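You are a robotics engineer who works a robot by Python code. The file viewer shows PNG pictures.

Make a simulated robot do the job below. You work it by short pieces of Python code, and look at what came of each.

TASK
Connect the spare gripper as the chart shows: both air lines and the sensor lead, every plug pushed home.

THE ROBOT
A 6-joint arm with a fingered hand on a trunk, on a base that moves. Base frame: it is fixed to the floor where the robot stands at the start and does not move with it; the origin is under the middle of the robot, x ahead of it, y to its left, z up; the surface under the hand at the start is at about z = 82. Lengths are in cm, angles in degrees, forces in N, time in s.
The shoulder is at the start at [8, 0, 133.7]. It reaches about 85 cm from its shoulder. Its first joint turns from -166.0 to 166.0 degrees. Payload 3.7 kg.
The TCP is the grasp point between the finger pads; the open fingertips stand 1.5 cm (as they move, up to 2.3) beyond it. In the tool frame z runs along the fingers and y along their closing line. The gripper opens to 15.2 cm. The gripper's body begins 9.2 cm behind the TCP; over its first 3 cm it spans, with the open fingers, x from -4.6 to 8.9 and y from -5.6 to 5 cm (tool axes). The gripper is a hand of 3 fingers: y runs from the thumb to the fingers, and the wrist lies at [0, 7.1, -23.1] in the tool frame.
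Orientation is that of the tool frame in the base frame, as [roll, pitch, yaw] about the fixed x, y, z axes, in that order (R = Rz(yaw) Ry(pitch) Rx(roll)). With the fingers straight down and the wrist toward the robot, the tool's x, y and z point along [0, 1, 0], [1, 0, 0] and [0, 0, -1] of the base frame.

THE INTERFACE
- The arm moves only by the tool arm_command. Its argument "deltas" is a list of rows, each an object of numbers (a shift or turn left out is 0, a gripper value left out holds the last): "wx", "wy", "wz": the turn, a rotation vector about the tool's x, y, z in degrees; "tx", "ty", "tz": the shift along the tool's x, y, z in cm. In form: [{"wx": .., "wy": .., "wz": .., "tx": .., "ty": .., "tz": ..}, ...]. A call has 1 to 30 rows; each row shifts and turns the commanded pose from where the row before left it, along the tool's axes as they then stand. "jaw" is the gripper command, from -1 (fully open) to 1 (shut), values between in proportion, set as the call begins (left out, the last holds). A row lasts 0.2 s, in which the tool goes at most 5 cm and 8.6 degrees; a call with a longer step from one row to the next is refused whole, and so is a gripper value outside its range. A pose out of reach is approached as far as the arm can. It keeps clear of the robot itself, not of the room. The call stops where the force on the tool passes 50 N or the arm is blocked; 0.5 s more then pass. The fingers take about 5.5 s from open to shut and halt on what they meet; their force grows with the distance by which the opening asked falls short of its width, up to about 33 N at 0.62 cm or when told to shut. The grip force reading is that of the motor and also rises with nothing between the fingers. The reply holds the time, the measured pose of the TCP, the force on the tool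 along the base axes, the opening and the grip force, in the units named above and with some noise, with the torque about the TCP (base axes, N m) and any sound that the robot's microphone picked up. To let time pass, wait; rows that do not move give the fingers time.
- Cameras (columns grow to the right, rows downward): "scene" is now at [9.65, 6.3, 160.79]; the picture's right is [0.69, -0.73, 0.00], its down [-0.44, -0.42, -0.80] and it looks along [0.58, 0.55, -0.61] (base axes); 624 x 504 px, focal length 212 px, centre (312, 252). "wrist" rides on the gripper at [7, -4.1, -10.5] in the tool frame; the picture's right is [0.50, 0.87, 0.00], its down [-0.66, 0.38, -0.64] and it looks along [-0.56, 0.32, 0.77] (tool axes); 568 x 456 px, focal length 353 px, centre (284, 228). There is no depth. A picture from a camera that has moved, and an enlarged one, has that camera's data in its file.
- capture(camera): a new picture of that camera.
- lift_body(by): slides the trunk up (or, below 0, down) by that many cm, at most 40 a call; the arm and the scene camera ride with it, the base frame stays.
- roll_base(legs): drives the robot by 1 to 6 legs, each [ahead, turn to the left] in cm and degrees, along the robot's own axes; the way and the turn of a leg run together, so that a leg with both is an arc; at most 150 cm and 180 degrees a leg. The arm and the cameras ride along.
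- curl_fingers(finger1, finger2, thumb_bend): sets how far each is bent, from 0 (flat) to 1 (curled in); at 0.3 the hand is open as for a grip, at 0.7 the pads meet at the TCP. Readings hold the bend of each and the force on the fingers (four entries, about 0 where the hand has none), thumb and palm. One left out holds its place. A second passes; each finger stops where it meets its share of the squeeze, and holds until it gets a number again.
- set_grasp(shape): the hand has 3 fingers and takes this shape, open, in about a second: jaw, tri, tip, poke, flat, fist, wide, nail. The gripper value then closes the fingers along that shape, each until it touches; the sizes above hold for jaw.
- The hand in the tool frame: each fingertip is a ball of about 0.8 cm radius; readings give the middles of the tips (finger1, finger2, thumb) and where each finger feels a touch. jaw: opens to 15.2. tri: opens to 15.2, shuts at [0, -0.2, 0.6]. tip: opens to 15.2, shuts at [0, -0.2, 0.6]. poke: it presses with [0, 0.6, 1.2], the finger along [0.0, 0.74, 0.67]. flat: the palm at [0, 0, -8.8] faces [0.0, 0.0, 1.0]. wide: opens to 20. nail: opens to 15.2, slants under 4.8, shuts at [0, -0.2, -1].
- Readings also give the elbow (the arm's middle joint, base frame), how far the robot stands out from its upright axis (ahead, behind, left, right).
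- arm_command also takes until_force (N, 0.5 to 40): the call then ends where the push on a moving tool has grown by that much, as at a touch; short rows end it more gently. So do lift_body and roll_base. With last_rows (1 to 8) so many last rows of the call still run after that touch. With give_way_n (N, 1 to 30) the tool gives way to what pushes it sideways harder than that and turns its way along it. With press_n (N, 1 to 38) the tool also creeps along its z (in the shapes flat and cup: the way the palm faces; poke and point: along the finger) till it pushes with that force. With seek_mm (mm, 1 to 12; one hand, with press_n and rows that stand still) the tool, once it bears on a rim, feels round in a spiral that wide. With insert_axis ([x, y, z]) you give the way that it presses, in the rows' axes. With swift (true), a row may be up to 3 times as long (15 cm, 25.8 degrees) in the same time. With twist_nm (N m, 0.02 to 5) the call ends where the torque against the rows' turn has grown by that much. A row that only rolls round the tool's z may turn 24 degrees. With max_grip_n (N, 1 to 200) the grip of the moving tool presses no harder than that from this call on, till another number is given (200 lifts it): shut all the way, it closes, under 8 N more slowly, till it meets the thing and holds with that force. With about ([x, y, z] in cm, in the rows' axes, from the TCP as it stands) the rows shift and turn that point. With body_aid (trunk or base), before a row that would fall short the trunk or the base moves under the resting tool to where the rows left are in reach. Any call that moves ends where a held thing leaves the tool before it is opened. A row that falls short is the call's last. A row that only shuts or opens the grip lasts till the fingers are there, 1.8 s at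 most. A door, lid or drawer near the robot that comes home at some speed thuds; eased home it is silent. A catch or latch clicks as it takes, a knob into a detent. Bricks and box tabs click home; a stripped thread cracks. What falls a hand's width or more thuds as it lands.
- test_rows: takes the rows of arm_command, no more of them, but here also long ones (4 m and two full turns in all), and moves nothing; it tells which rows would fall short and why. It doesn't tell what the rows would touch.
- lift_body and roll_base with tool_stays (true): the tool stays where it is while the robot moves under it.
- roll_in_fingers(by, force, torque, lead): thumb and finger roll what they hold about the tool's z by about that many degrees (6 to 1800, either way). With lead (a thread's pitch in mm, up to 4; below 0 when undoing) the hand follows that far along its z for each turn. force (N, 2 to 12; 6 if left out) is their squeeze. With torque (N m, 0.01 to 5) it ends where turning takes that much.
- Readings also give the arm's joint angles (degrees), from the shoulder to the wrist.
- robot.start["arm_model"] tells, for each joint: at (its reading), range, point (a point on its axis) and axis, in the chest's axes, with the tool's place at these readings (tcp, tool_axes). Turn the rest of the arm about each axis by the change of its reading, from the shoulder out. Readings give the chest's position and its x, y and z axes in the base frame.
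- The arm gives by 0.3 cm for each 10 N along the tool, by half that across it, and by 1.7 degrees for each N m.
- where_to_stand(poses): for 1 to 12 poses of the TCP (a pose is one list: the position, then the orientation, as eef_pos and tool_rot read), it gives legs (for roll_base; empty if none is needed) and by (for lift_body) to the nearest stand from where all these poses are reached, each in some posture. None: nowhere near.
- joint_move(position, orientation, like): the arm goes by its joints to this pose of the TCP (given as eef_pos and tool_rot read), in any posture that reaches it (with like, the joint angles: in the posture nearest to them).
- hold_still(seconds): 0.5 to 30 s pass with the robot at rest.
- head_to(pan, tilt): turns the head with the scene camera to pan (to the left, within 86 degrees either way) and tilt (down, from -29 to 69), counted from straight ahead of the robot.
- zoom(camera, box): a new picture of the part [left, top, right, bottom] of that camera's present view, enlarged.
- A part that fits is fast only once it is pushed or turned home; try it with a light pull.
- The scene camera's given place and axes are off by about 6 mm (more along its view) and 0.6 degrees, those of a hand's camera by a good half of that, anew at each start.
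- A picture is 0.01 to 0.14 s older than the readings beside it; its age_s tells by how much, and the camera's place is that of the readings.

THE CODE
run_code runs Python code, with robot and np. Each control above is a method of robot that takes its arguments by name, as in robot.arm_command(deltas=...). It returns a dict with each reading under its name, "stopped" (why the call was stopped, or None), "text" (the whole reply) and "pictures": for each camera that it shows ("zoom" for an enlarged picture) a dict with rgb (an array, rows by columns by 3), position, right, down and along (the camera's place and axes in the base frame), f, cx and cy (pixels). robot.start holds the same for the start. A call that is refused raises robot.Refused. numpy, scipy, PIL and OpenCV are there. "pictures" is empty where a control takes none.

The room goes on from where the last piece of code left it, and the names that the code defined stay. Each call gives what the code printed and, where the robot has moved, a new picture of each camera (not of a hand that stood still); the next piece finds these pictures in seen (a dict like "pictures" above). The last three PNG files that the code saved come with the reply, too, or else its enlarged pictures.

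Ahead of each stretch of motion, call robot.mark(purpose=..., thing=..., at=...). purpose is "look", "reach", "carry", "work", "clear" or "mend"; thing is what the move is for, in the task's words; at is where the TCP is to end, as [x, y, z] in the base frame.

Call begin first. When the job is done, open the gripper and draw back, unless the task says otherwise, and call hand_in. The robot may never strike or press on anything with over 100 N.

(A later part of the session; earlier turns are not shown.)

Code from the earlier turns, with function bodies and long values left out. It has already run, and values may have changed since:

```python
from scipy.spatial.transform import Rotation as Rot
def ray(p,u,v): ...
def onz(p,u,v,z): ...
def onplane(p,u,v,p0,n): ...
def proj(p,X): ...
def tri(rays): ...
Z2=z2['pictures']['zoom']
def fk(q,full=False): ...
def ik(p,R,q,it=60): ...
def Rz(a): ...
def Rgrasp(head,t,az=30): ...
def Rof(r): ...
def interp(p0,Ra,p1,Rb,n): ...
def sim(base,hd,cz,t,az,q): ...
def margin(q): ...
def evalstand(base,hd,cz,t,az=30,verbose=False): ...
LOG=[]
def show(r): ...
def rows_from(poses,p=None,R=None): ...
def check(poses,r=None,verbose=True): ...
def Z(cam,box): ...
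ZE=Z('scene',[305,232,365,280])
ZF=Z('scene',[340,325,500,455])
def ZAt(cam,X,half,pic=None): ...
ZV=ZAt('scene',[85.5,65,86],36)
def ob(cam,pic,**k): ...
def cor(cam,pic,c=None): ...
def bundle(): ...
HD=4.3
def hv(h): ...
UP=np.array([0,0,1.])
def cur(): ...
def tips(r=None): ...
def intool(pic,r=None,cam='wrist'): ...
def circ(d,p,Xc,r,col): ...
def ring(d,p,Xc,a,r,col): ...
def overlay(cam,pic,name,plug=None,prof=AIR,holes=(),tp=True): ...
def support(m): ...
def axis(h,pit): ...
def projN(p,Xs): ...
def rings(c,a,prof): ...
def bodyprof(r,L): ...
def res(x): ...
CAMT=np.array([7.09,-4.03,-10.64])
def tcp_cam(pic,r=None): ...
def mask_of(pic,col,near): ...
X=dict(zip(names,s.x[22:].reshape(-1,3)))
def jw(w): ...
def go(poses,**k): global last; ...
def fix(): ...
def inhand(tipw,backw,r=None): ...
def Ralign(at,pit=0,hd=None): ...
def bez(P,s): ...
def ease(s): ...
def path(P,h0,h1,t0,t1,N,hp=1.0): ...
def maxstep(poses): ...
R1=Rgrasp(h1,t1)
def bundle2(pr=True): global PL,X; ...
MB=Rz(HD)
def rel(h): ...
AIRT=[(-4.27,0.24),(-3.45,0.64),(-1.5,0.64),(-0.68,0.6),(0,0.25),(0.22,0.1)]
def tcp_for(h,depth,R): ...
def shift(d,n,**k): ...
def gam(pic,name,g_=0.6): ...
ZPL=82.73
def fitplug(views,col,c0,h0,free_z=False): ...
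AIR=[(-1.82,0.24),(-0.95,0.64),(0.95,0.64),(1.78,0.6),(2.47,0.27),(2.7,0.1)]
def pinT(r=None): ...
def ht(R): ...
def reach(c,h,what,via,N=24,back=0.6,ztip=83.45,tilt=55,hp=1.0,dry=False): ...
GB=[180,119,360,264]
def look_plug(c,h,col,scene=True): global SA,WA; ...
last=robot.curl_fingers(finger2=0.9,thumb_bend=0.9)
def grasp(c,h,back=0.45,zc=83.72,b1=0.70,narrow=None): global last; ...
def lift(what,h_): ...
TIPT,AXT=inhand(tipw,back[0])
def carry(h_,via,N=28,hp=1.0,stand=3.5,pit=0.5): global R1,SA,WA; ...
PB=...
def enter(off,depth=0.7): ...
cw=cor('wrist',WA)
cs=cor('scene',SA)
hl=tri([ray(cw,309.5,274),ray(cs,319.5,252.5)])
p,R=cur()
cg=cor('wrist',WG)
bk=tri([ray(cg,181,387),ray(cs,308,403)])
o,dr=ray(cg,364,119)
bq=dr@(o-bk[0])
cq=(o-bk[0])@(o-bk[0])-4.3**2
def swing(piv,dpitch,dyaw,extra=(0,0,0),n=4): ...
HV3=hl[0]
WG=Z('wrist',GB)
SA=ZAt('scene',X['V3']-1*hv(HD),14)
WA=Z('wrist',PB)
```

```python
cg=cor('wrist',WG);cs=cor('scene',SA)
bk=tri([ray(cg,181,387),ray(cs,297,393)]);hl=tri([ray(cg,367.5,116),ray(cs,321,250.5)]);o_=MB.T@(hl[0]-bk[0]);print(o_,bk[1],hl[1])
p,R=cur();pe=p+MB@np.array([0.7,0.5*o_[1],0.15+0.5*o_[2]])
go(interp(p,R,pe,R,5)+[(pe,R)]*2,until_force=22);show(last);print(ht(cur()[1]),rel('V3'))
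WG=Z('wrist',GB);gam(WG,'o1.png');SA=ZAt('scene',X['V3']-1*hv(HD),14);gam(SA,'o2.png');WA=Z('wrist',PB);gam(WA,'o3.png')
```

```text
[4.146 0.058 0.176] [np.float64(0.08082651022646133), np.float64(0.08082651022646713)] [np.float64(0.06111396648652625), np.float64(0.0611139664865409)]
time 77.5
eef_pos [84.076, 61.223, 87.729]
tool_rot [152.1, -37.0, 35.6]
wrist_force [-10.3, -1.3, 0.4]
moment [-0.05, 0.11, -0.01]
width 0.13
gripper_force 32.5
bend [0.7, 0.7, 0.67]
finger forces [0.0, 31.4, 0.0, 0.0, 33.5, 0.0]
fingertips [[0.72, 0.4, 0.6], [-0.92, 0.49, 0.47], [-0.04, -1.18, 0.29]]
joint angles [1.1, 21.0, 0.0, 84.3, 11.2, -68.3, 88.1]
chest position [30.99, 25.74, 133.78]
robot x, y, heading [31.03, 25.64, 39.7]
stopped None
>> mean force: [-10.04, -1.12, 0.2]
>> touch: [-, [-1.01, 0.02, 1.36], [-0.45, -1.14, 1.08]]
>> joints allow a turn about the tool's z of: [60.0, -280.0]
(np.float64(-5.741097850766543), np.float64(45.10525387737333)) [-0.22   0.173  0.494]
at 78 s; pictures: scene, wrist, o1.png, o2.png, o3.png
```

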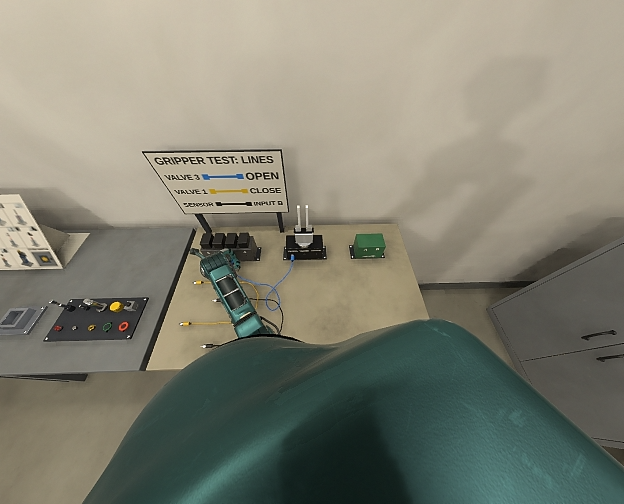

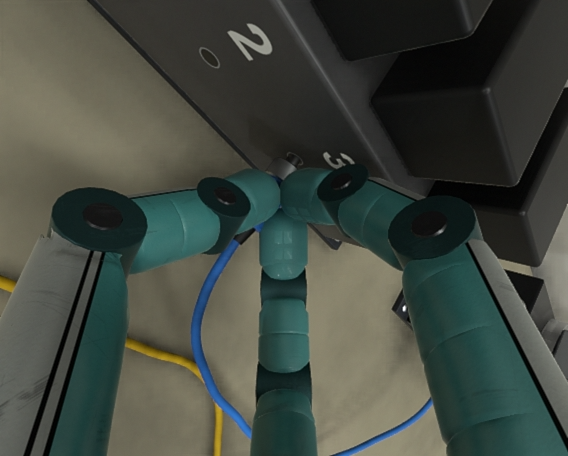

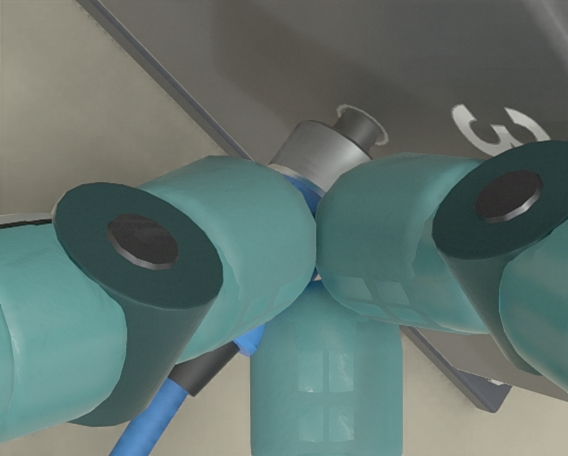

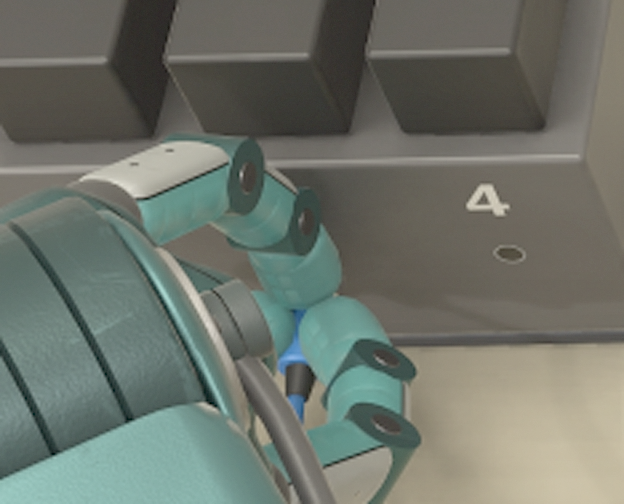

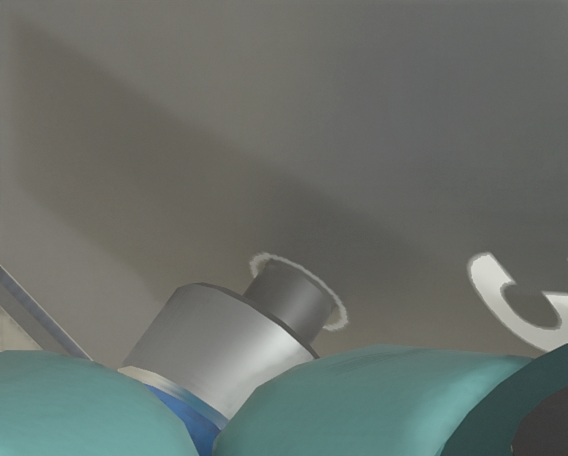

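```python
p,R=cur();pe=p+MB@np.array([0.75,0,0.06])
go(interp(p,R,pe,R,5)+[(pe,R)]*2,until_force=16);show(last);print(ht(cur()[1]),rel('V3'))
WG=Z('wrist',GB);gam(WG,'o1.png');WA=Z('wrist',PB);gam(WA,'o3.png')
```

```text
time 79.1
eef_pos [84.54, 61.32, 87.78]
tool_rot [152.3, -36.8, 35.4]
wrist_force [-17.0, -2.9, 2.6]
moment [-0.04, 0.22, -0.03]
width 0.12
gripper_force 33.2
bend [0.7, 0.7, 0.67]
finger forces [0.9, 32.1, 0.1, 0.0, 33.5, 0.0]
fingertips [[0.72, 0.4, 0.6], [-0.92, 0.49, 0.47], [-0.04, -1.18, 0.29]]
joint angles [1.6, 22.1, 0.0, 82.7, 11.7, -68.2, 87.6]
chest position [30.62, 25.57, 133.79]
robot x, y, heading [31.02, 25.64, 39.7]
stopped None
>> mean force: [-17.08, -2.06, 2.4]
>> touch: [[2.81, 1.53, -0.31], [-1.0, 0.05, 1.36], [-0.48, -1.08, 1.08]]
>> joints allow a turn about the tool's z of: [60.0, -280.0]
>> heard: snap
(np.float64(-5.832809896658307), np.float64(44.849439862012446)) [-0.683  0.114  0.455]
at 79 s; pictures: scene, wrist, o1.png, o3.png
```

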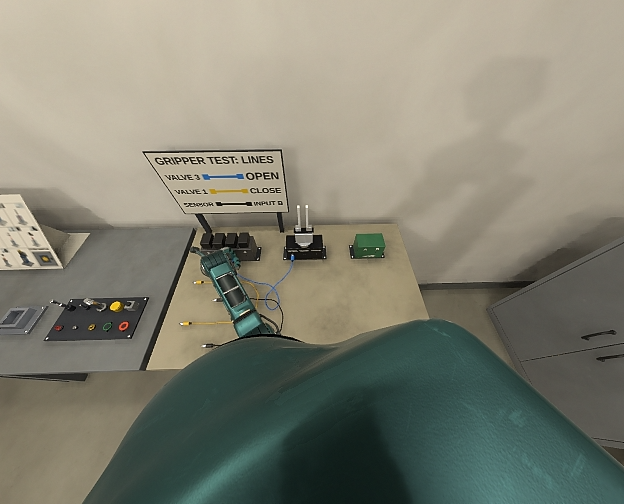

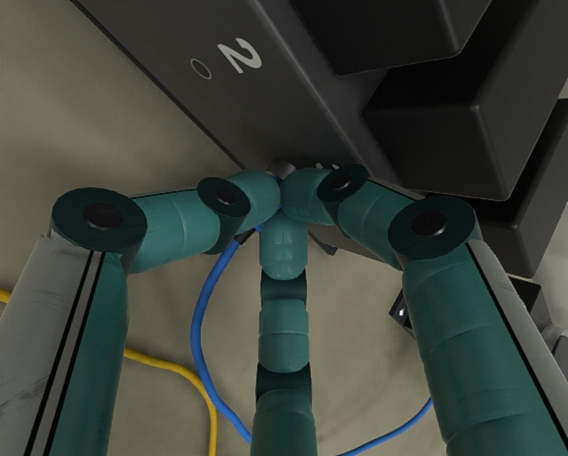

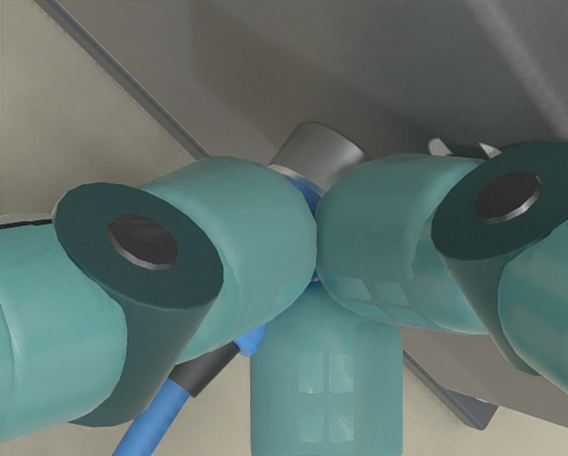

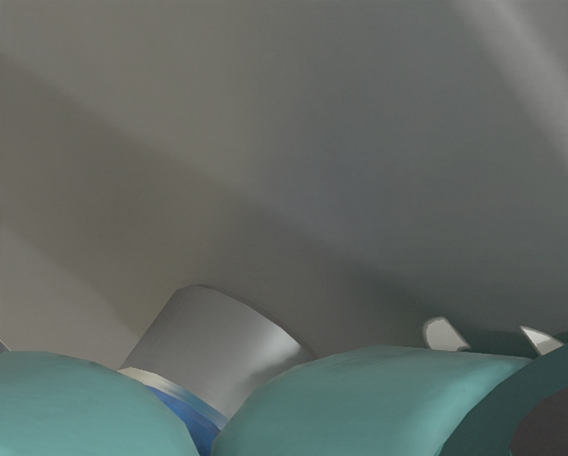

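```python
def pull(k=18.,dz=0.0,want=3.5):
    F=MB.T@np.array(last['mean force']);p,R=cur();pe=p+MB@np.array([-(want-F[0])/k,0,dz])
    go(interp(p,R,pe,R,3)+[(pe,R)]*3);F=MB.T@np.array(last['mean force']);print('pull',F,last.get('heard'))
    if F[0]<2:
        p,R=cur();pe=p+MB@np.array([-(want-F[0])/22,0,F[2]/40]);go([(pe,R)]*4);F=MB.T@np.array(last['mean force']);print('pull',F,last.get('heard'))
    return F[0]
def release(what,h_):
    global last,WA
    p,R=cur()
    robot.mark(purpose='clear',thing=what,at=[float(x) for x in p+MB@np.array([-2.8,0,4])])
    last=robot.curl_fingers(finger2=0.63,thumb_bend=0.63);fix();print(last['fingertips'],last['finger forces'],last.get('heard'))
    p,R=cur()
    go([(p+MB@np.array(d),R) for d in [(-0.4,0,0.5),(-1,0,1.5),(-1.8,0,2.8),(-2.8,0,4)]]);show(last)
    WA=ZAt('wrist',X[h_]-1.5*hv(HD),80);gam(WA,'o2.png')
f=pull(dz=-0.1);WA=Z('wrist',PB);gam(WA,'o1.png')
if f>1.5:
    release('blue air line plug in valve 3','V3')
    SB=Z('scene',[160,230,320,360]);gam(SB,'o3.png',1)
```

```text
pull [ 0.273  0.29  -0.27 ] None
pull [ 3.964  0.304 -0.07 ] None
[[0.72, 0.4, 0.6], [-1.83, 1.08, 0.6], [0.06, -2.24, 0.64]] [0.1, 0.1, 0.0, 0.0, 0.0, 0.0] None
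time 83.9
eef_pos [81.29, 61.228, 91.785]
tool_rot [151.8, -37.5, 35.6]
wrist_force [0.5, 0.2, 0.7]
moment [-0.01, -0.02, 0.0]
width 1.17
gripper_force 0.1
bend [0.7, 0.63, 0.62]
finger forces [0.0, 0.0, 0.0, 0.0, 0.1, 0.0]
fingertips [[0.72, 0.4, 0.6], [-1.83, 1.08, 0.6], [0.06, -2.24, 0.64]]
joint angles [-1.5, 18.4, 0.0, 97.3, 8.8, -77.5, 92.4]
chest position [31.24, 25.74, 133.78]
robot x, y, heading [31.03, 25.64, 39.7]
stopped None
>> joints allow a turn about the tool's z of: [60.0, -70.0]
at 84 s; pictures: scene, wrist, o1.png, o2.png, o3.png
```

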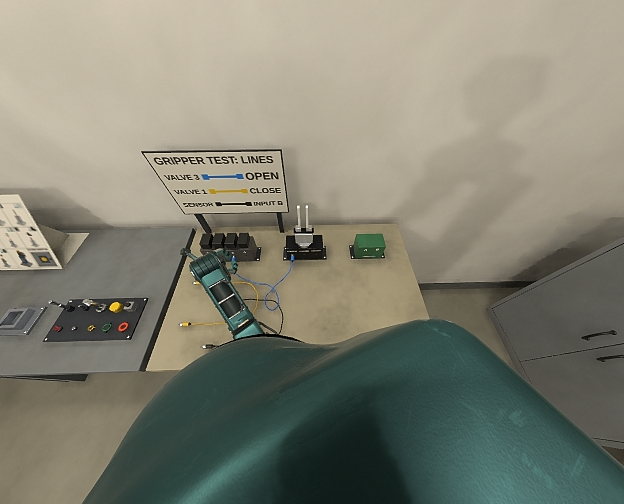

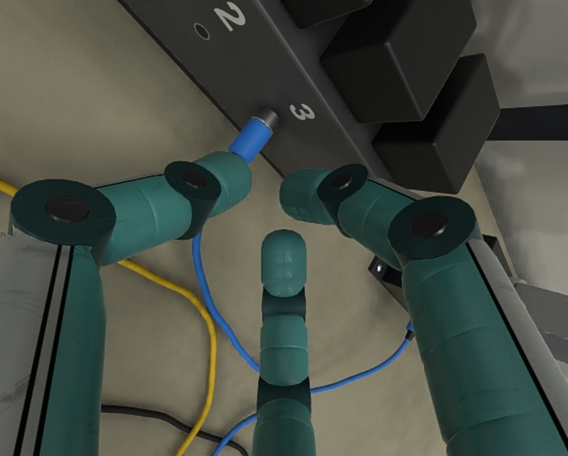

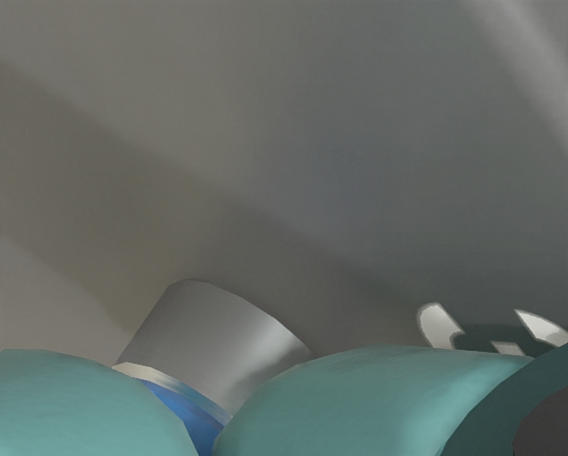

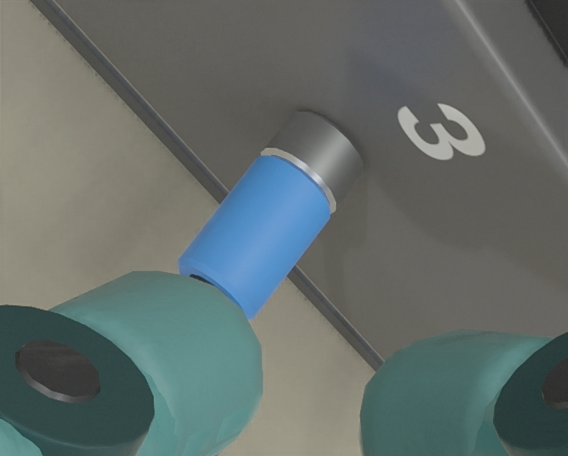

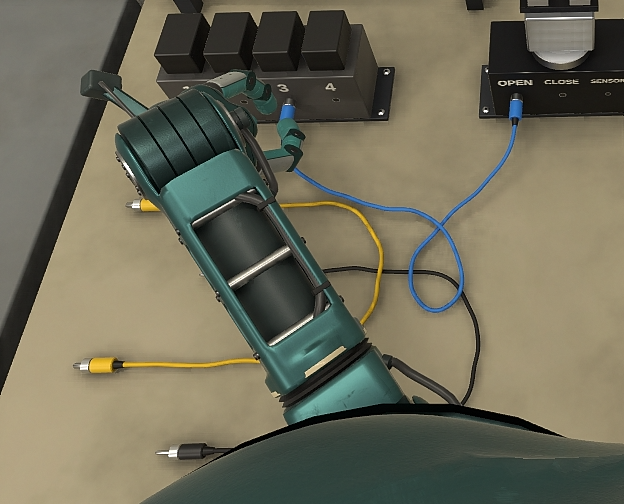

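```python
c,h=fitplug([('scene',ZV),('scene',ZF),('scene',Z2)],'yellow',np.array([75.2,73.2,ZPL]),94)
cs=cor('scene',ZV);a_=onz(cs,131,475,ZPL);b_=onz(cs,33,478,ZPL);h=np.degrees(np.arctan2(*(b_-a_)[1::-1]));print(a_+1.82*hv(h),h)
SA=ZAt('scene',c,16);overlay('scene',SA,'o1.png',(c,hv(h)),AIR,tp=False)
reach(c,h,'yellow air line plug',[(77,64,94)],N=20,dry=True)
```

```text
fit [75.816 74.092 93.633 82.73 ] rms 0.744173717853113
[75.83  74.003 82.73 ] 94.57797591445221
(np.float64(6.286574837417543), np.float64(1.129996434623319)) would fall short: row 20, 21, 22, 24 (row 20: the arm is stretched; short by 0.3 cm and 2.0 degrees; the last pose is in reach with the trunk moved by -5.0 cm; with body_aid the robot looks for a place from which the rows are in reach)
fingertips at the last pose, as now bent (base frame): [[75.9, 74.3, 85.1], [77.9, 73.4, 83.5], [74.1, 73.1, 83.5]]
[80.929 61.482 91.964] [ -1.  17.  99.  10. -77.  91.] 0.0
[80.505 61.84  92.155] [ -1.  17. 100.  13. -78.  87.] 0.0
[80.038 62.312 92.336] [ -0.  16. 101.  15. -79.  83.] 0.0
[79.549 62.907 92.487] [  0.  15. 102.  18. -81.  78.] 0.0
[79.055 63.624 92.59 ] [  1.  15. 102.  22. -82.  73.] 0.0
[78.573 64.454 92.628] [  2.  15. 102.  25. -84.  68.] 0.0
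[78.117 65.38  92.589] [  3.  16. 101.  29. -86.  62.] 0.0
[77.698 66.376 92.466] [  3.  16. 100.  32. -88.  56.] 0.0
[77.322 67.412 92.256] [  4.  17.  97.  35. -89.  49.] 0.0
[76.994 68.452 91.959] [  5.  19.  94.  38. -91.  43.] 0.0
[76.717 69.459 91.579] [  6.  20.  90.  40. -93.  36.] 0.0
[76.488 70.399 91.127] [  7.  23.  85.  42. -95.  29.] 0.0
[76.307 71.242 90.615] [  7.  25.  80.  44. -97.  22.] 0.0
[76.169 71.962 90.057] [  8.  28.  73.  44. -98.  15.] 0.0
[76.068 72.546 89.473] [  8.  31.  66.  45. -99.   7.] 0.0
[75.998 72.989 88.881] [   9.   34.   59.   44. -100.    0.] 0.0
[75.954 73.296 88.304] [   9.   38.   50.   43. -100.   -7.] 0.0
[75.93  73.483 87.762] [  9.  42.  40.  42. -98. -14.] 0.01
[75.919 73.573 87.277] [  9.  48.  27.  41. -95. -22.] 0.0
[75.916 73.597 86.871] [ 10.  58.   4.  39. -87. -33.] 0.6
[75.916 73.597 86.071] [ 10.  58.   4.  39. -86. -33.] 0.99
[75.916 73.597 85.371] [ 10.  57.   4.  39. -86. -34.] 1.33
[75.916 73.597 84.921] [ 10.  57.   4.  39. -85. -34.] 1.56
[75.916 73.597 84.671] [ 10.  57.   4.  39. -85. -34.] 1.68
at 84 s; pictures: scene, wrist, o1.png
```

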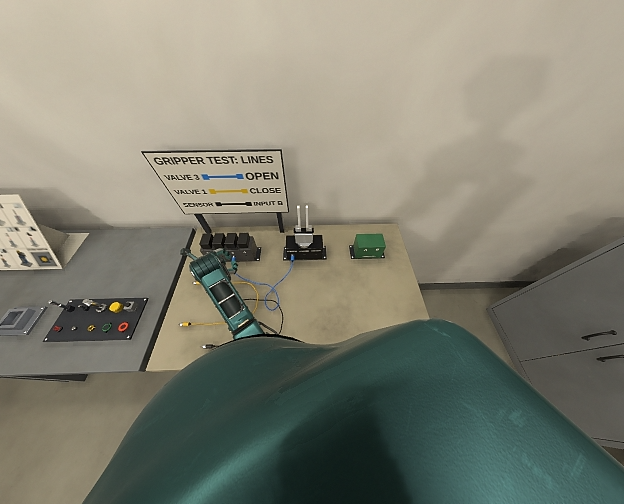

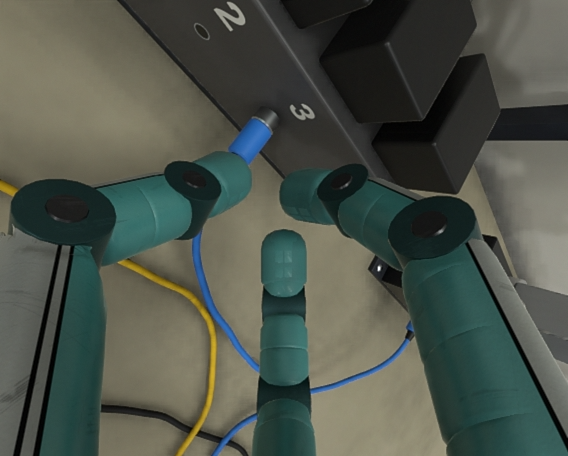

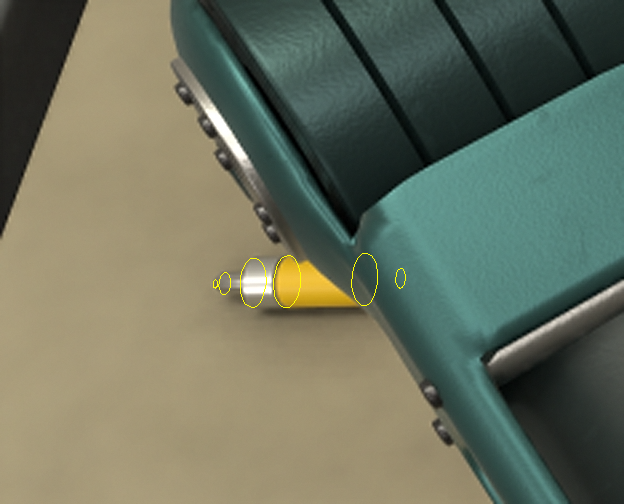

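```python
print('solenoid corner',tri([ray(cor('scene',ZE),424,203),ray(cor('scene',ZV),497,141)]))
c=np.array([75.82,74.05,ZPL]);h=94.2
R=Rgrasp(h,55);g=c-0.45*hv(h);pe=np.array([g[0],g[1],84.7]);print('wrist',pe-UP*0.9+R@np.array([0,7.1,-23.1]))
p,R_=cur();h0,t0=ht(R_)
poses=path([p,(77,63,93.5),pe+np.array([0,-2,9.5]),pe+UP*8],h0,h,t0,55,17)
t=robot.test_rows(deltas=rows_from(poses))['text'];print(maxstep(poses),t,check(poses,verbose=False))
if t.startswith('every'):
    robot.mark(purpose='reach',thing='yellow air line plug',at=[float(x) for x in pe-UP*0.8])
    go(poses,jaw=jw(2.7));show(last)
    SB=Z('scene',[170,215,290,312]);gam(SB,'o3.png',1)
```

```text
solenoid corner (array([87.441, 54.809, 94.184]), [np.float64(0.09339982422420985), np.float64(0.09339982422424623)])
wrist [83.222 57.211 99.958]
(np.float64(7.3779986538759905), np.float64(1.213536975474403)) every row is in reach
fingertips at the last pose, as now bent (base frame): [[75.9, 74.4, 93.1], [77.9, 73.4, 91.5], [74.1, 73.1, 91.5]] [   9.534   45.155    0.      45.151   42.434 -108.178  -14.043]
time 87.8
eef_pos [75.975, 73.562, 92.704]
tool_rot [144.3, -45.6, 139.9]
wrist_force [-0.1, 0.7, 0.2]
moment [-0.01, -0.02, 0.01]
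width 2.88
gripper_force 0.1
bend [0.63, 0.63, 0.62]
finger forces [0.1, 0.1, 0.0, 0.1, 0.0, 0.1]
fingertips [[1.95, 1.14, 0.62], [-1.83, 1.08, 0.6], [0.06, -2.24, 0.64]]
joint angles [9.8, 46.0, 0.0, 43.4, 42.4, -108.0, -15.1]
chest position [31.2, 25.74, 133.78]
robot x, y, heading [31.03, 25.64, 39.7]
stopped None
>> joints allow a turn about the tool's z of: [180.0, -170.0]
at 88 s; pictures: scene, wrist, o3.png
```

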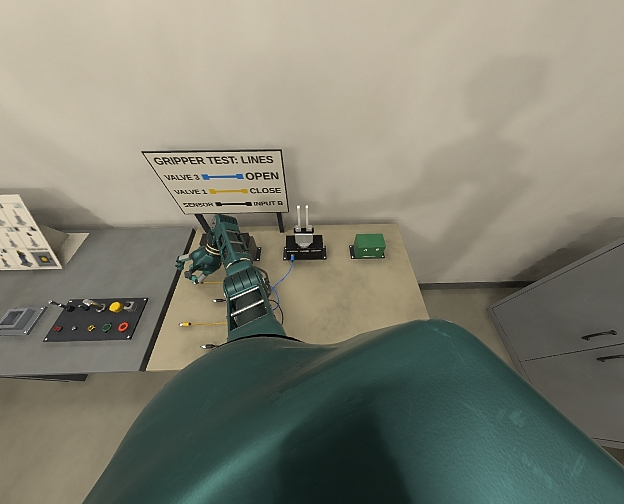

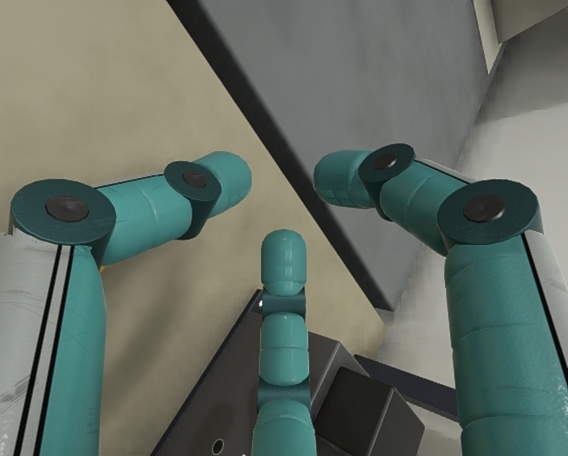

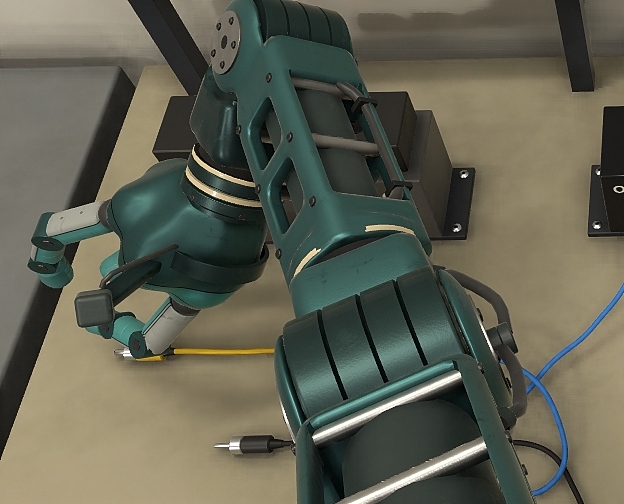

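```python
last=robot.lift_body(by=-6);fix();print(last['eef_pos'],last['wrist_force'],last['stopped'])
go([(pe+UP*z,R) for z in (1.3,0.6,0.2,0)],until_force=5);show(last);print(tips())
c2,h2=look_plug(c,h,'yellow');print(Rz(h2).T@(c2-cur()[0]))
```

```text
[75.999, 73.557, 86.762] [0.8, -0.3, -0.2] None
time 90.5
eef_pos [75.823, 73.534, 84.579]
tool_rot [145.0, -44.9, 138.7]
wrist_force [-0.3, 0.0, 0.1]
moment [0.03, -0.02, 0.0]
width 2.88
gripper_force 0.0
bend [0.63, 0.63, 0.62]
finger forces [0.0, 0.0, 0.0, 0.0, 0.0, 0.0]
fingertips [[1.95, 1.14, 0.62], [-1.83, 1.08, 0.6], [0.06, -2.24, 0.64]]
joint angles [9.5, 46.5, 0.0, 38.0, 41.3, -103.9, -17.6]
chest position [31.28, 25.72, 127.84]
robot x, y, heading [31.03, 25.64, 39.7]
stopped None
>> joints allow a turn about the tool's z of: [30.0, -170.0]
[[75.714 75.346 86.059]
 [77.676 73.542 83.378]
 [73.863 73.302 83.34 ]]
fit [75.734 73.97  94.155 82.73 ] rms 0.9706113435643126
plug rel tips (fwd,left,up) [ 0.549 -0.005 -0.629] heading 94.15468278006813 (np.float64(93.93080024312401), np.float64(54.532714130338974))
[ 0.441  0.057 -1.849]
at 90 s; pictures: scene, wrist, o1.png, o2.png
```

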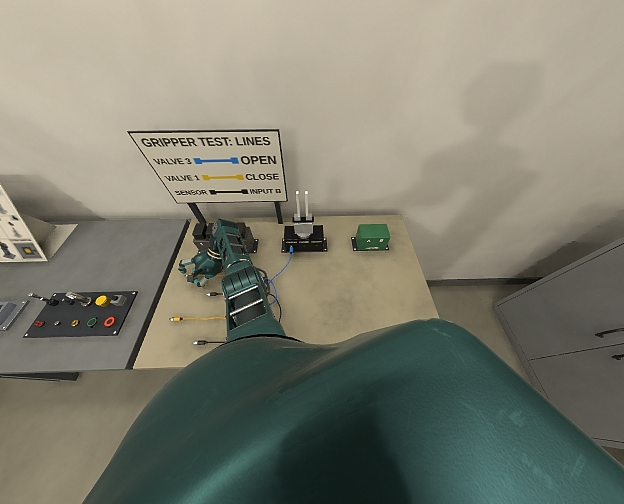

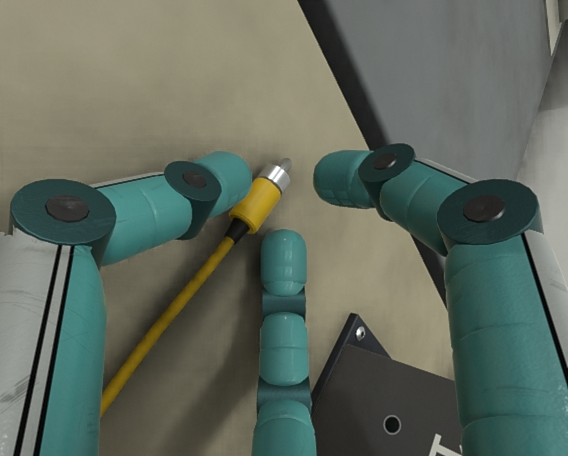

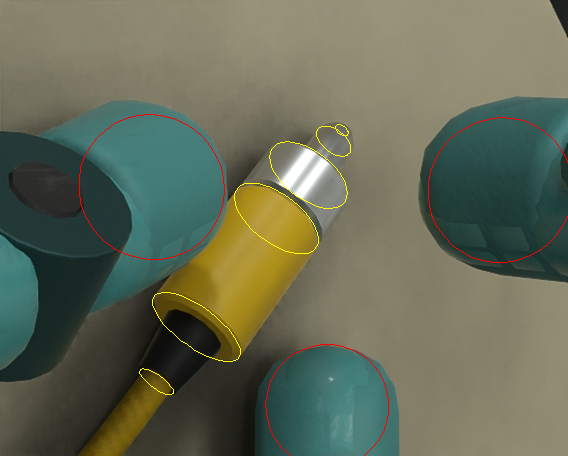

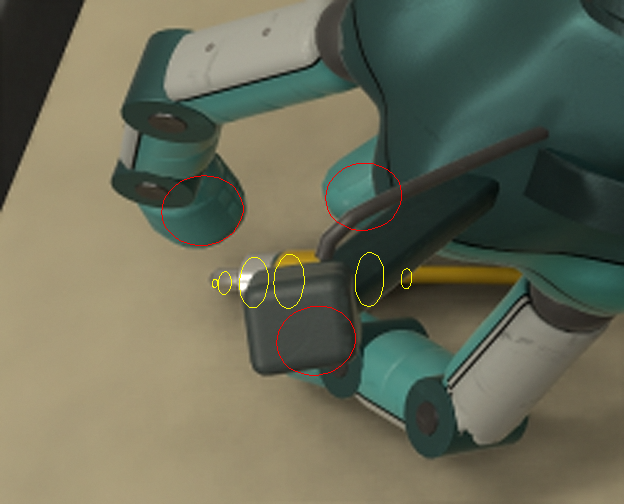

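```python
ob('wrist',seen['wrist'],V1=(392.5,425))
grasp(c2,h2,zc=83.64,narrow=2.3,b1=0.705)
WA0=Z('wrist',GB);gam(WA0,'o1.png',1)
ff=last['finger forces']
if ff[1]>20 and ff[4]>20 and ff[0]<3:
    lift('yellow air line plug to valve 1','V1')
WA=Z('wrist',GB);SA=ZAt('scene',tips()[1:].mean(0),20);gam(WA,'o2.png',1);gam(SA,'o3.png',1)
```

```text
down [-0.2, 1.1, 0.2] [0.0, 1.9, 0.1, 0.0, 2.1, 0.0] [83.269 83.075] [ 0.389  0.18  -1.179]
shut [-0.25, 0.37, 4.44] [0.0, 27.2, 0.1, 0.0, 26.3, 0.0] [[-0.01, -0.04, -0.23], [-0.96, 0.63, 0.46], [-0.02, -1.09, 0.18]]
time 93.8
eef_pos [75.801, 73.642, 83.882]
tool_rot [144.7, -45.1, 139.0]
wrist_force [0.0, 0.0, 5.4]
moment [0.0, 0.0, -0.01]
width 0.17
gripper_force 28.7
bend [0.7, 0.7, 0.66]
finger forces [0.1, 28.8, 0.0, 0.0, 29.0, 0.1]
fingertips [[0.72, 0.38, 0.68], [-0.96, 0.63, 0.46], [0.05, -0.99, 0.17]]
joint angles [9.5, 47.4, 0.0, 34.3, 40.9, -101.8, -19.5]
chest position [31.13, 25.63, 127.86]
robot x, y, heading [31.03, 25.64, 39.7]
stopped None
>> mean force: [-0.73, 0.38, 4.95]
>> touch: [-, [-1.08, -0.01, 0.75], [-0.45, -0.99, 0.74]]
[[75.699 74.662 84.155]
 [76.818 73.791 83.194]
 [74.929 73.46  83.416]]
time 95.2
eef_pos [75.785, 73.604, 87.477]
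tool_rot [145.1, -45.0, 138.7]
wrist_force [-0.1, 0.5, 1.4]
moment [0.0, 0.01, 0.01]
width 0.18
gripper_force 27.1
bend [0.7, 0.7, 0.66]
finger forces [0.1, 27.6, 0.1, 0.1, 26.7, 0.1]
fingertips [[0.72, 0.38, 0.68], [-0.96, 0.63, 0.46], [0.05, -0.99, 0.17]]
joint angles [9.5, 44.6, 0.0, 48.3, 42.9, -110.2, -11.7]
chest position [31.12, 25.58, 127.78]
robot x, y, heading [31.03, 25.64, 39.7]
stopped None
>> touch: [-, [-1.03, -0.1, 0.88], [-0.33, -0.89, 0.75]]
>> joints allow a turn about the tool's z of: [180.0, -170.0]
[[75.684 74.625 87.745]
 [76.801 73.75  86.786]
 [74.912 73.42  87.013]]
at 95 s; pictures: scene, wrist, o1.png, o2.png, o3.png
```

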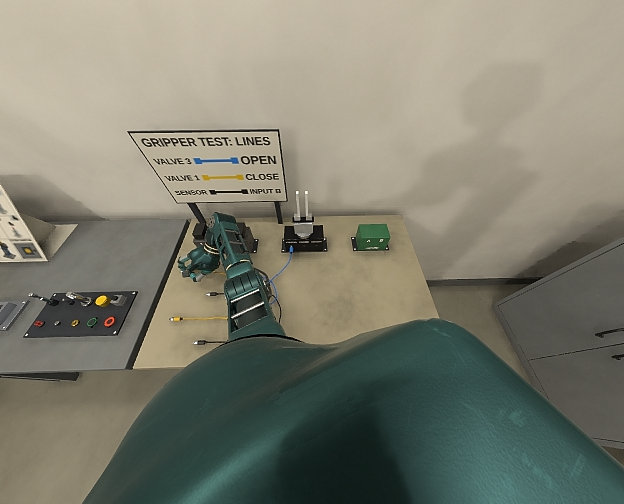

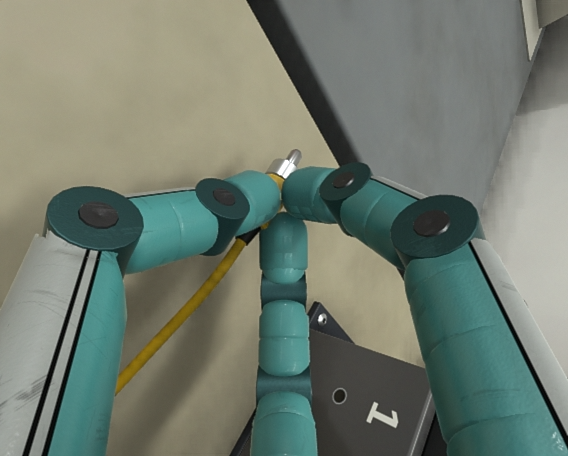

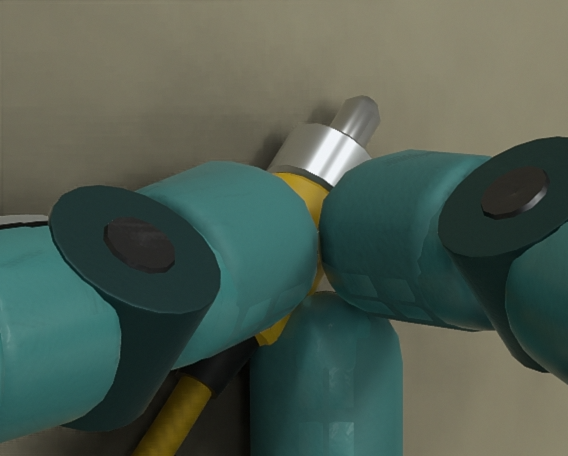

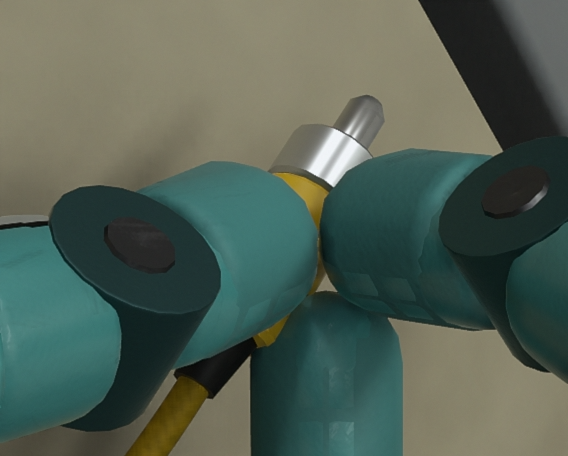

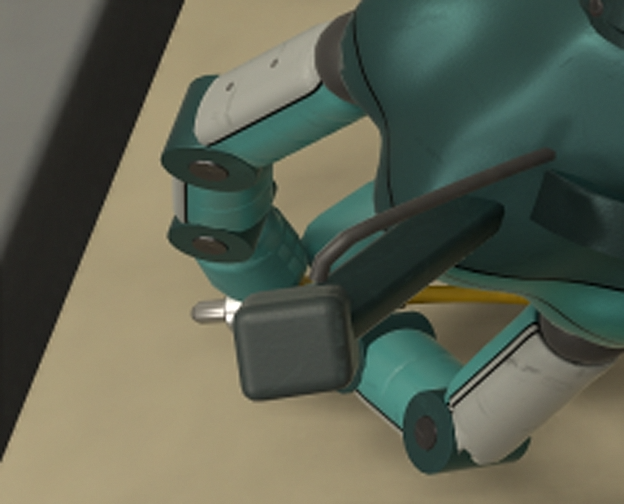

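```python
ob('wrist',seen['wrist'],V1=(340,396));bundle2(False);print(X['V1'])
def pose_from(pic0,uv0t,uv0b,pic1,uv1t,uv1b,zpl):
    # lateral place from the picture on the bench, then the lifted picture's rays in that upright plane
    def tl(pic):
        M=np.c_[pic['right'],pic['down'],pic['along']];MT=np.array([[0.5,0.866,0],[-0.6634,0.383,-0.6428],[-0.5567,0.3214,0.766]]).T
        R=M@np.linalg.inv(MT);return R,np.array(pic['position'])-R@CAMT
    R0_,p0_=tl(pic0);R1_,p1_=tl(pic1);c0=cor('wrist',pic0);c1=cor('wrist',pic1)
    t=onz(c0,*uv0t,zpl);b=onz(c0,*uv0b,zpl);print('len',np.linalg.norm(t-b))
    n=R1_@R0_.T@np.cross(t-b,UP);q=p1_+R1_@R0_.T@(t-p0_)
    t1=onplane(c1,*uv1t,q,n);b1=onplane(c1,*uv1b,q,n);print('len',np.linalg.norm(t1-b1),t1)
    return R1_.T@(t1-p1_),R1_.T@(t1-b1)/np.linalg.norm(t1-b1)
TIPT,AXT=pose_from(WA0,(359,116),(197,385),WA,(364,115),(193,386),ZPL);print(TIPT,AXT,Ralign(AXT))
print(tri([ray(cor('wrist',WA),364,115),ray(cor('scene',SA),202,312)]))
carry('V1',[(75.8,73,88.6),(77,71,88.6)],N=17)
```

```text
[85.858 71.13  86.517]
len 4.259973013140379
len 4.289156412473375 [75.139 76.437 86.444]
[0.935 0.023 2.938] [0.569 0.22  0.792] [-1.095 52.728]
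(array([75.154, 76.364, 86.532]), [np.float64(0.05815341230410706), np.float64(0.05815341230410004)])
[79.514 70.474 87.618] (np.float64(6.99453367590517), np.float64(0.4374149856511108)) every row is in reach
fingertips at the last pose, as now bent (base frame): [[80.4, 70.4, 88.0], [79.5, 69.4, 87.0], [79.4, 71.2, 87.2]]
time 98.9
eef_pos [79.461, 70.322, 87.642]
tool_rot [146.3, -44.4, 42.9]
wrist_force [-0.6, -0.2, -0.6]
moment [0.0, -0.04, 0.0]
width 0.17
gripper_force 27.0
bend [0.7, 0.7, 0.66]
finger forces [0.0, 27.5, 0.0, 0.0, 26.5, 0.0]
fingertips [[0.72, 0.38, 0.68], [-0.96, 0.63, 0.46], [0.05, -0.99, 0.17]]
joint angles [-13.3, 23.2, 0.0, 88.6, -0.8, -67.0, 97.4]
chest position [31.13, 25.61, 127.78]
robot x, y, heading [31.03, 25.64, 39.7]
stopped None
>> touch: [-, [-0.94, -0.02, 0.94], [-0.38, -0.93, 0.73]]
>> joints allow a turn about the tool's z of: [50.0, -290.0]
[ 3.558  0.137 -0.042]
at 99 s; pictures: scene, wrist, 256_zoom.png, 258_zoom.png
```

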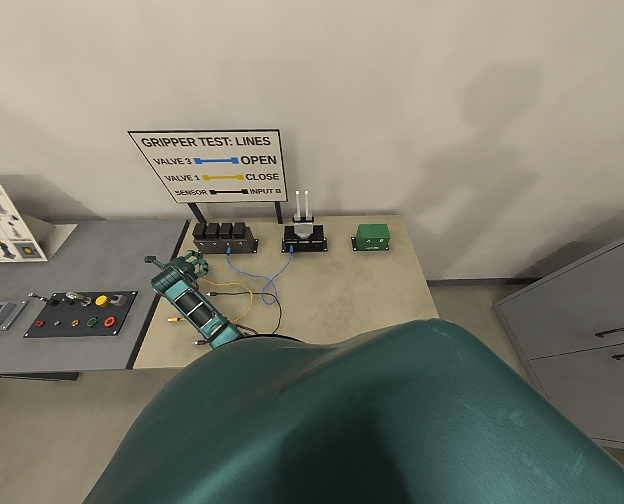

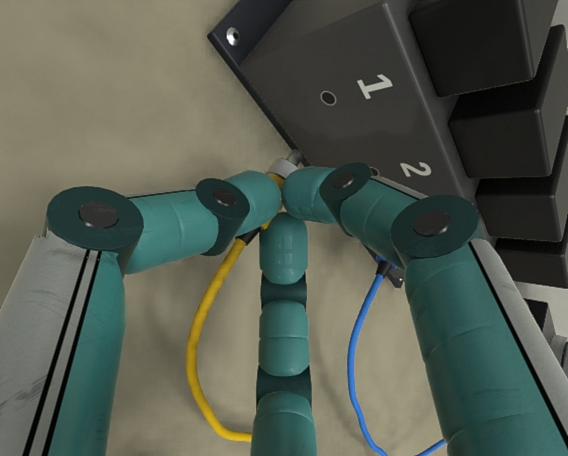

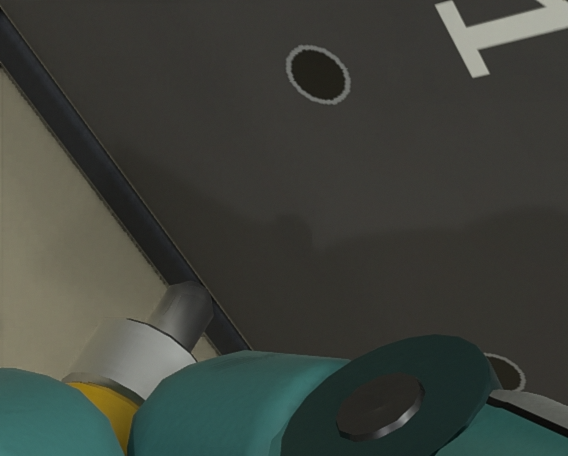

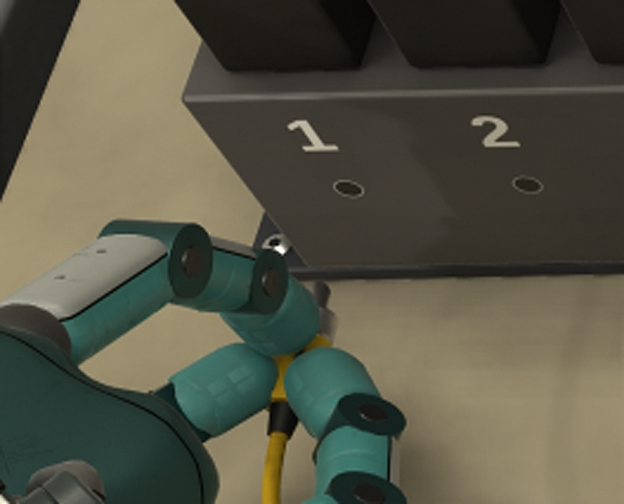

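```python
def stereo(tw,ts,hw,hs):
    cw=cor('wrist',WA);cs=cor('scene',SA)
    tp_=tri([ray(cw,*tw),ray(cs,*ts)]);hl=tri([ray(cw,*hw),ray(cs,*hs)]);off=MB.T@(hl[0]-tp_[0]);print('stereo',off,tp_[1][0],hl[1][0]);return off,tp_[0],hl[0]
off,tp_,hl=stereo((186,306),(318,290),(318,74.5),(349,188.5))
bk=tri([ray(cor('wrist',seen['wrist']),241.2,241.3),ray(cor('scene',SA),277,436)]);d=tp_-bk[0];print(np.linalg.norm(d),np.degrees(np.arctan2(d[1],d[0])),np.degrees(np.arcsin(d[2]/np.linalg.norm(d))))
ob('wrist',WA,V1=(318,74.5));ob('scene',SA,V1=(349,188.5),V2=(527.5,185))
off2=0.7*off+0.3*rel('V1')
if np.abs(off-rel('V1')).max()<0.25:
    robot.mark(purpose='work',thing='yellow air line plug into valve 1',at=[float(x) for x in tcp_for('V1',0.7,R1)])
    shift(off2-np.array([0.6,0,0]),6,until_force=4);show(last);print(rel('V1'))
    WA=Z('wrist',PB);gam(WA,'o1.png');SA=ZAt('scene',X['V1']-1*hv(HD),14);gam(SA,'o2.png')
```

```text
stereo [ 3.391  0.078 -0.09 ] 0.09550528943683538 0.06627284168888976
4.338178045229272 4.509189943725757 1.6420674020934294
time 100.7
eef_pos [82.371, 70.776, 87.764]
tool_rot [146.2, -44.4, 42.9]
wrist_force [-0.3, 0.4, 0.3]
moment [0.0, -0.02, -0.02]
width 0.17
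gripper_force 27.1
bend [0.7, 0.7, 0.66]
finger forces [0.1, 27.6, 0.0, 0.0, 26.5, 0.1]
fingertips [[0.72, 0.38, 0.68], [-0.96, 0.63, 0.46], [0.05, -0.99, 0.17]]
joint angles [-10.5, 26.7, 0.0, 82.5, 1.4, -64.4, 94.4]
chest position [31.13, 25.59, 127.78]
robot x, y, heading [31.03, 25.64, 39.7]
stopped None
>> touch: [-, [-1.0, 0.06, 0.92], [-0.48, -0.94, 0.7]]
>> joints allow a turn about the tool's z of: [50.0, -290.0]
[ 0.621 -0.093 -0.166]
at 101 s; pictures: scene, wrist, o1.png, o2.png
```

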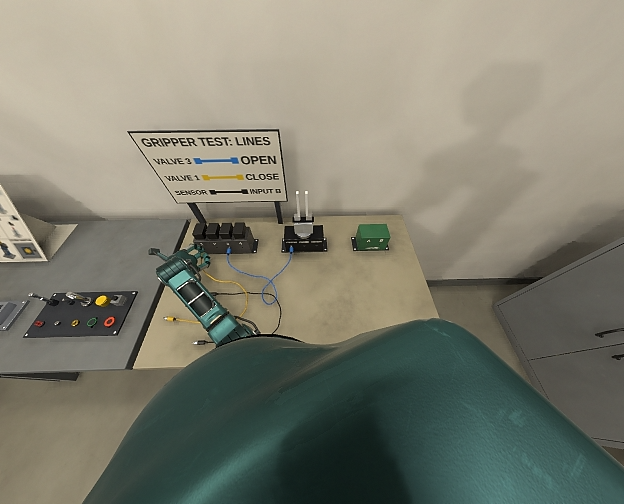

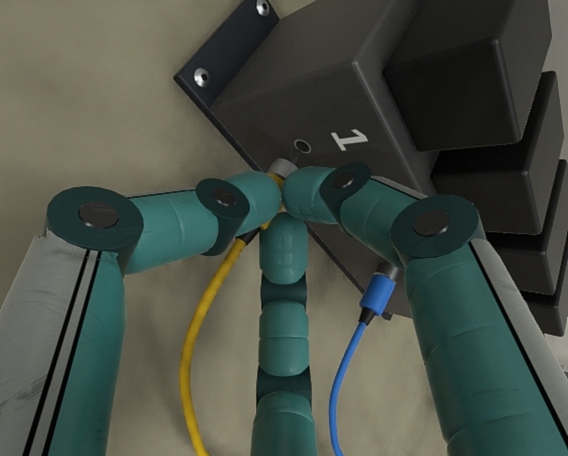

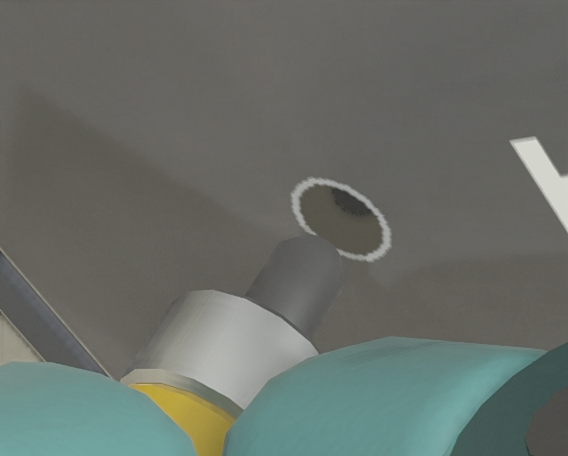

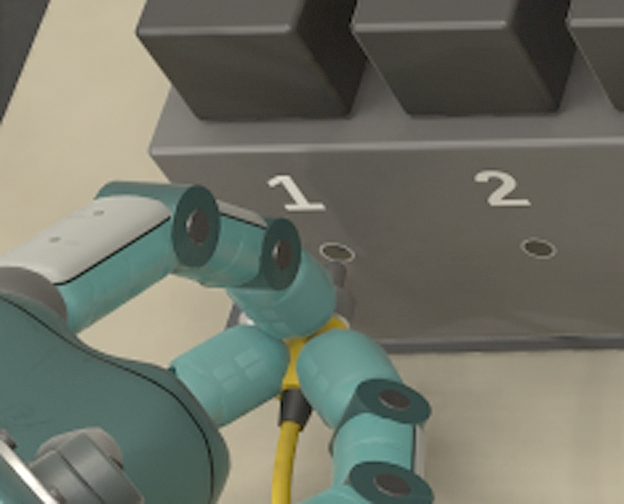

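```python
off,tp_,hl=stereo((304,270),(333,271),(341,219),(337,252.5))
def enter(off,depth=0.45,uf=9):
    p,R=cur();lat=MB@np.array([0,off[1],off[2]]);n=int(round((off[0]+depth-0.15)/0.2))
    p1=p+lat+0.15*hv(HD);pe=p+lat+(off[0]+depth)*hv(HD)
    go([(p1,R)]+interp(p1,R,pe,R,n)+[(pe,R)]*2,until_force=uf);show(last)
if np.abs(off[1:]).max()<0.2:
    enter(off*np.array([1,0.6,0.4]));print(rel('V1'))
    WA=Z('wrist',PB);gam(WA,'o1.png');SA=ZAt('scene',X['V1']-1*hv(HD),14);gam(SA,'o2.png');WG=Z('wrist',GB);gam(WG,'o3.png')
```

```text
stereo [0.488 0.002 0.065] 0.02405978267549662 0.017151732425059553
time 102.8
eef_pos [83.019, 70.726, 87.402]
tool_rot [146.4, -44.2, 43.0]
wrist_force [-5.2, -0.9, 0.8]
moment [-0.01, 0.08, -0.01]
width 0.17
gripper_force 27.7
bend [0.7, 0.7, 0.66]
finger forces [0.1, 28.1, 0.1, 0.1, 27.3, 0.1]
fingertips [[0.72, 0.38, 0.68], [-0.96, 0.63, 0.46], [0.05, -0.99, 0.17]]
joint angles [-9.9, 27.7, 0.0, 80.6, 2.1, -63.9, 93.7]
chest position [31.03, 25.72, 127.71]
robot x, y, heading [31.03, 25.64, 39.7]
stopped None
>> mean force: [-4.44, -0.93, -0.22]
>> touch: [-, [-1.07, -0.01, 0.89], [-0.43, -0.85, 0.78]]
>> joints allow a turn about the tool's z of: [50.0, -150.0]
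[-0.016 -0.007  0.208]
at 103 s; pictures: scene, wrist, o1.png, o2.png, o3.png
```

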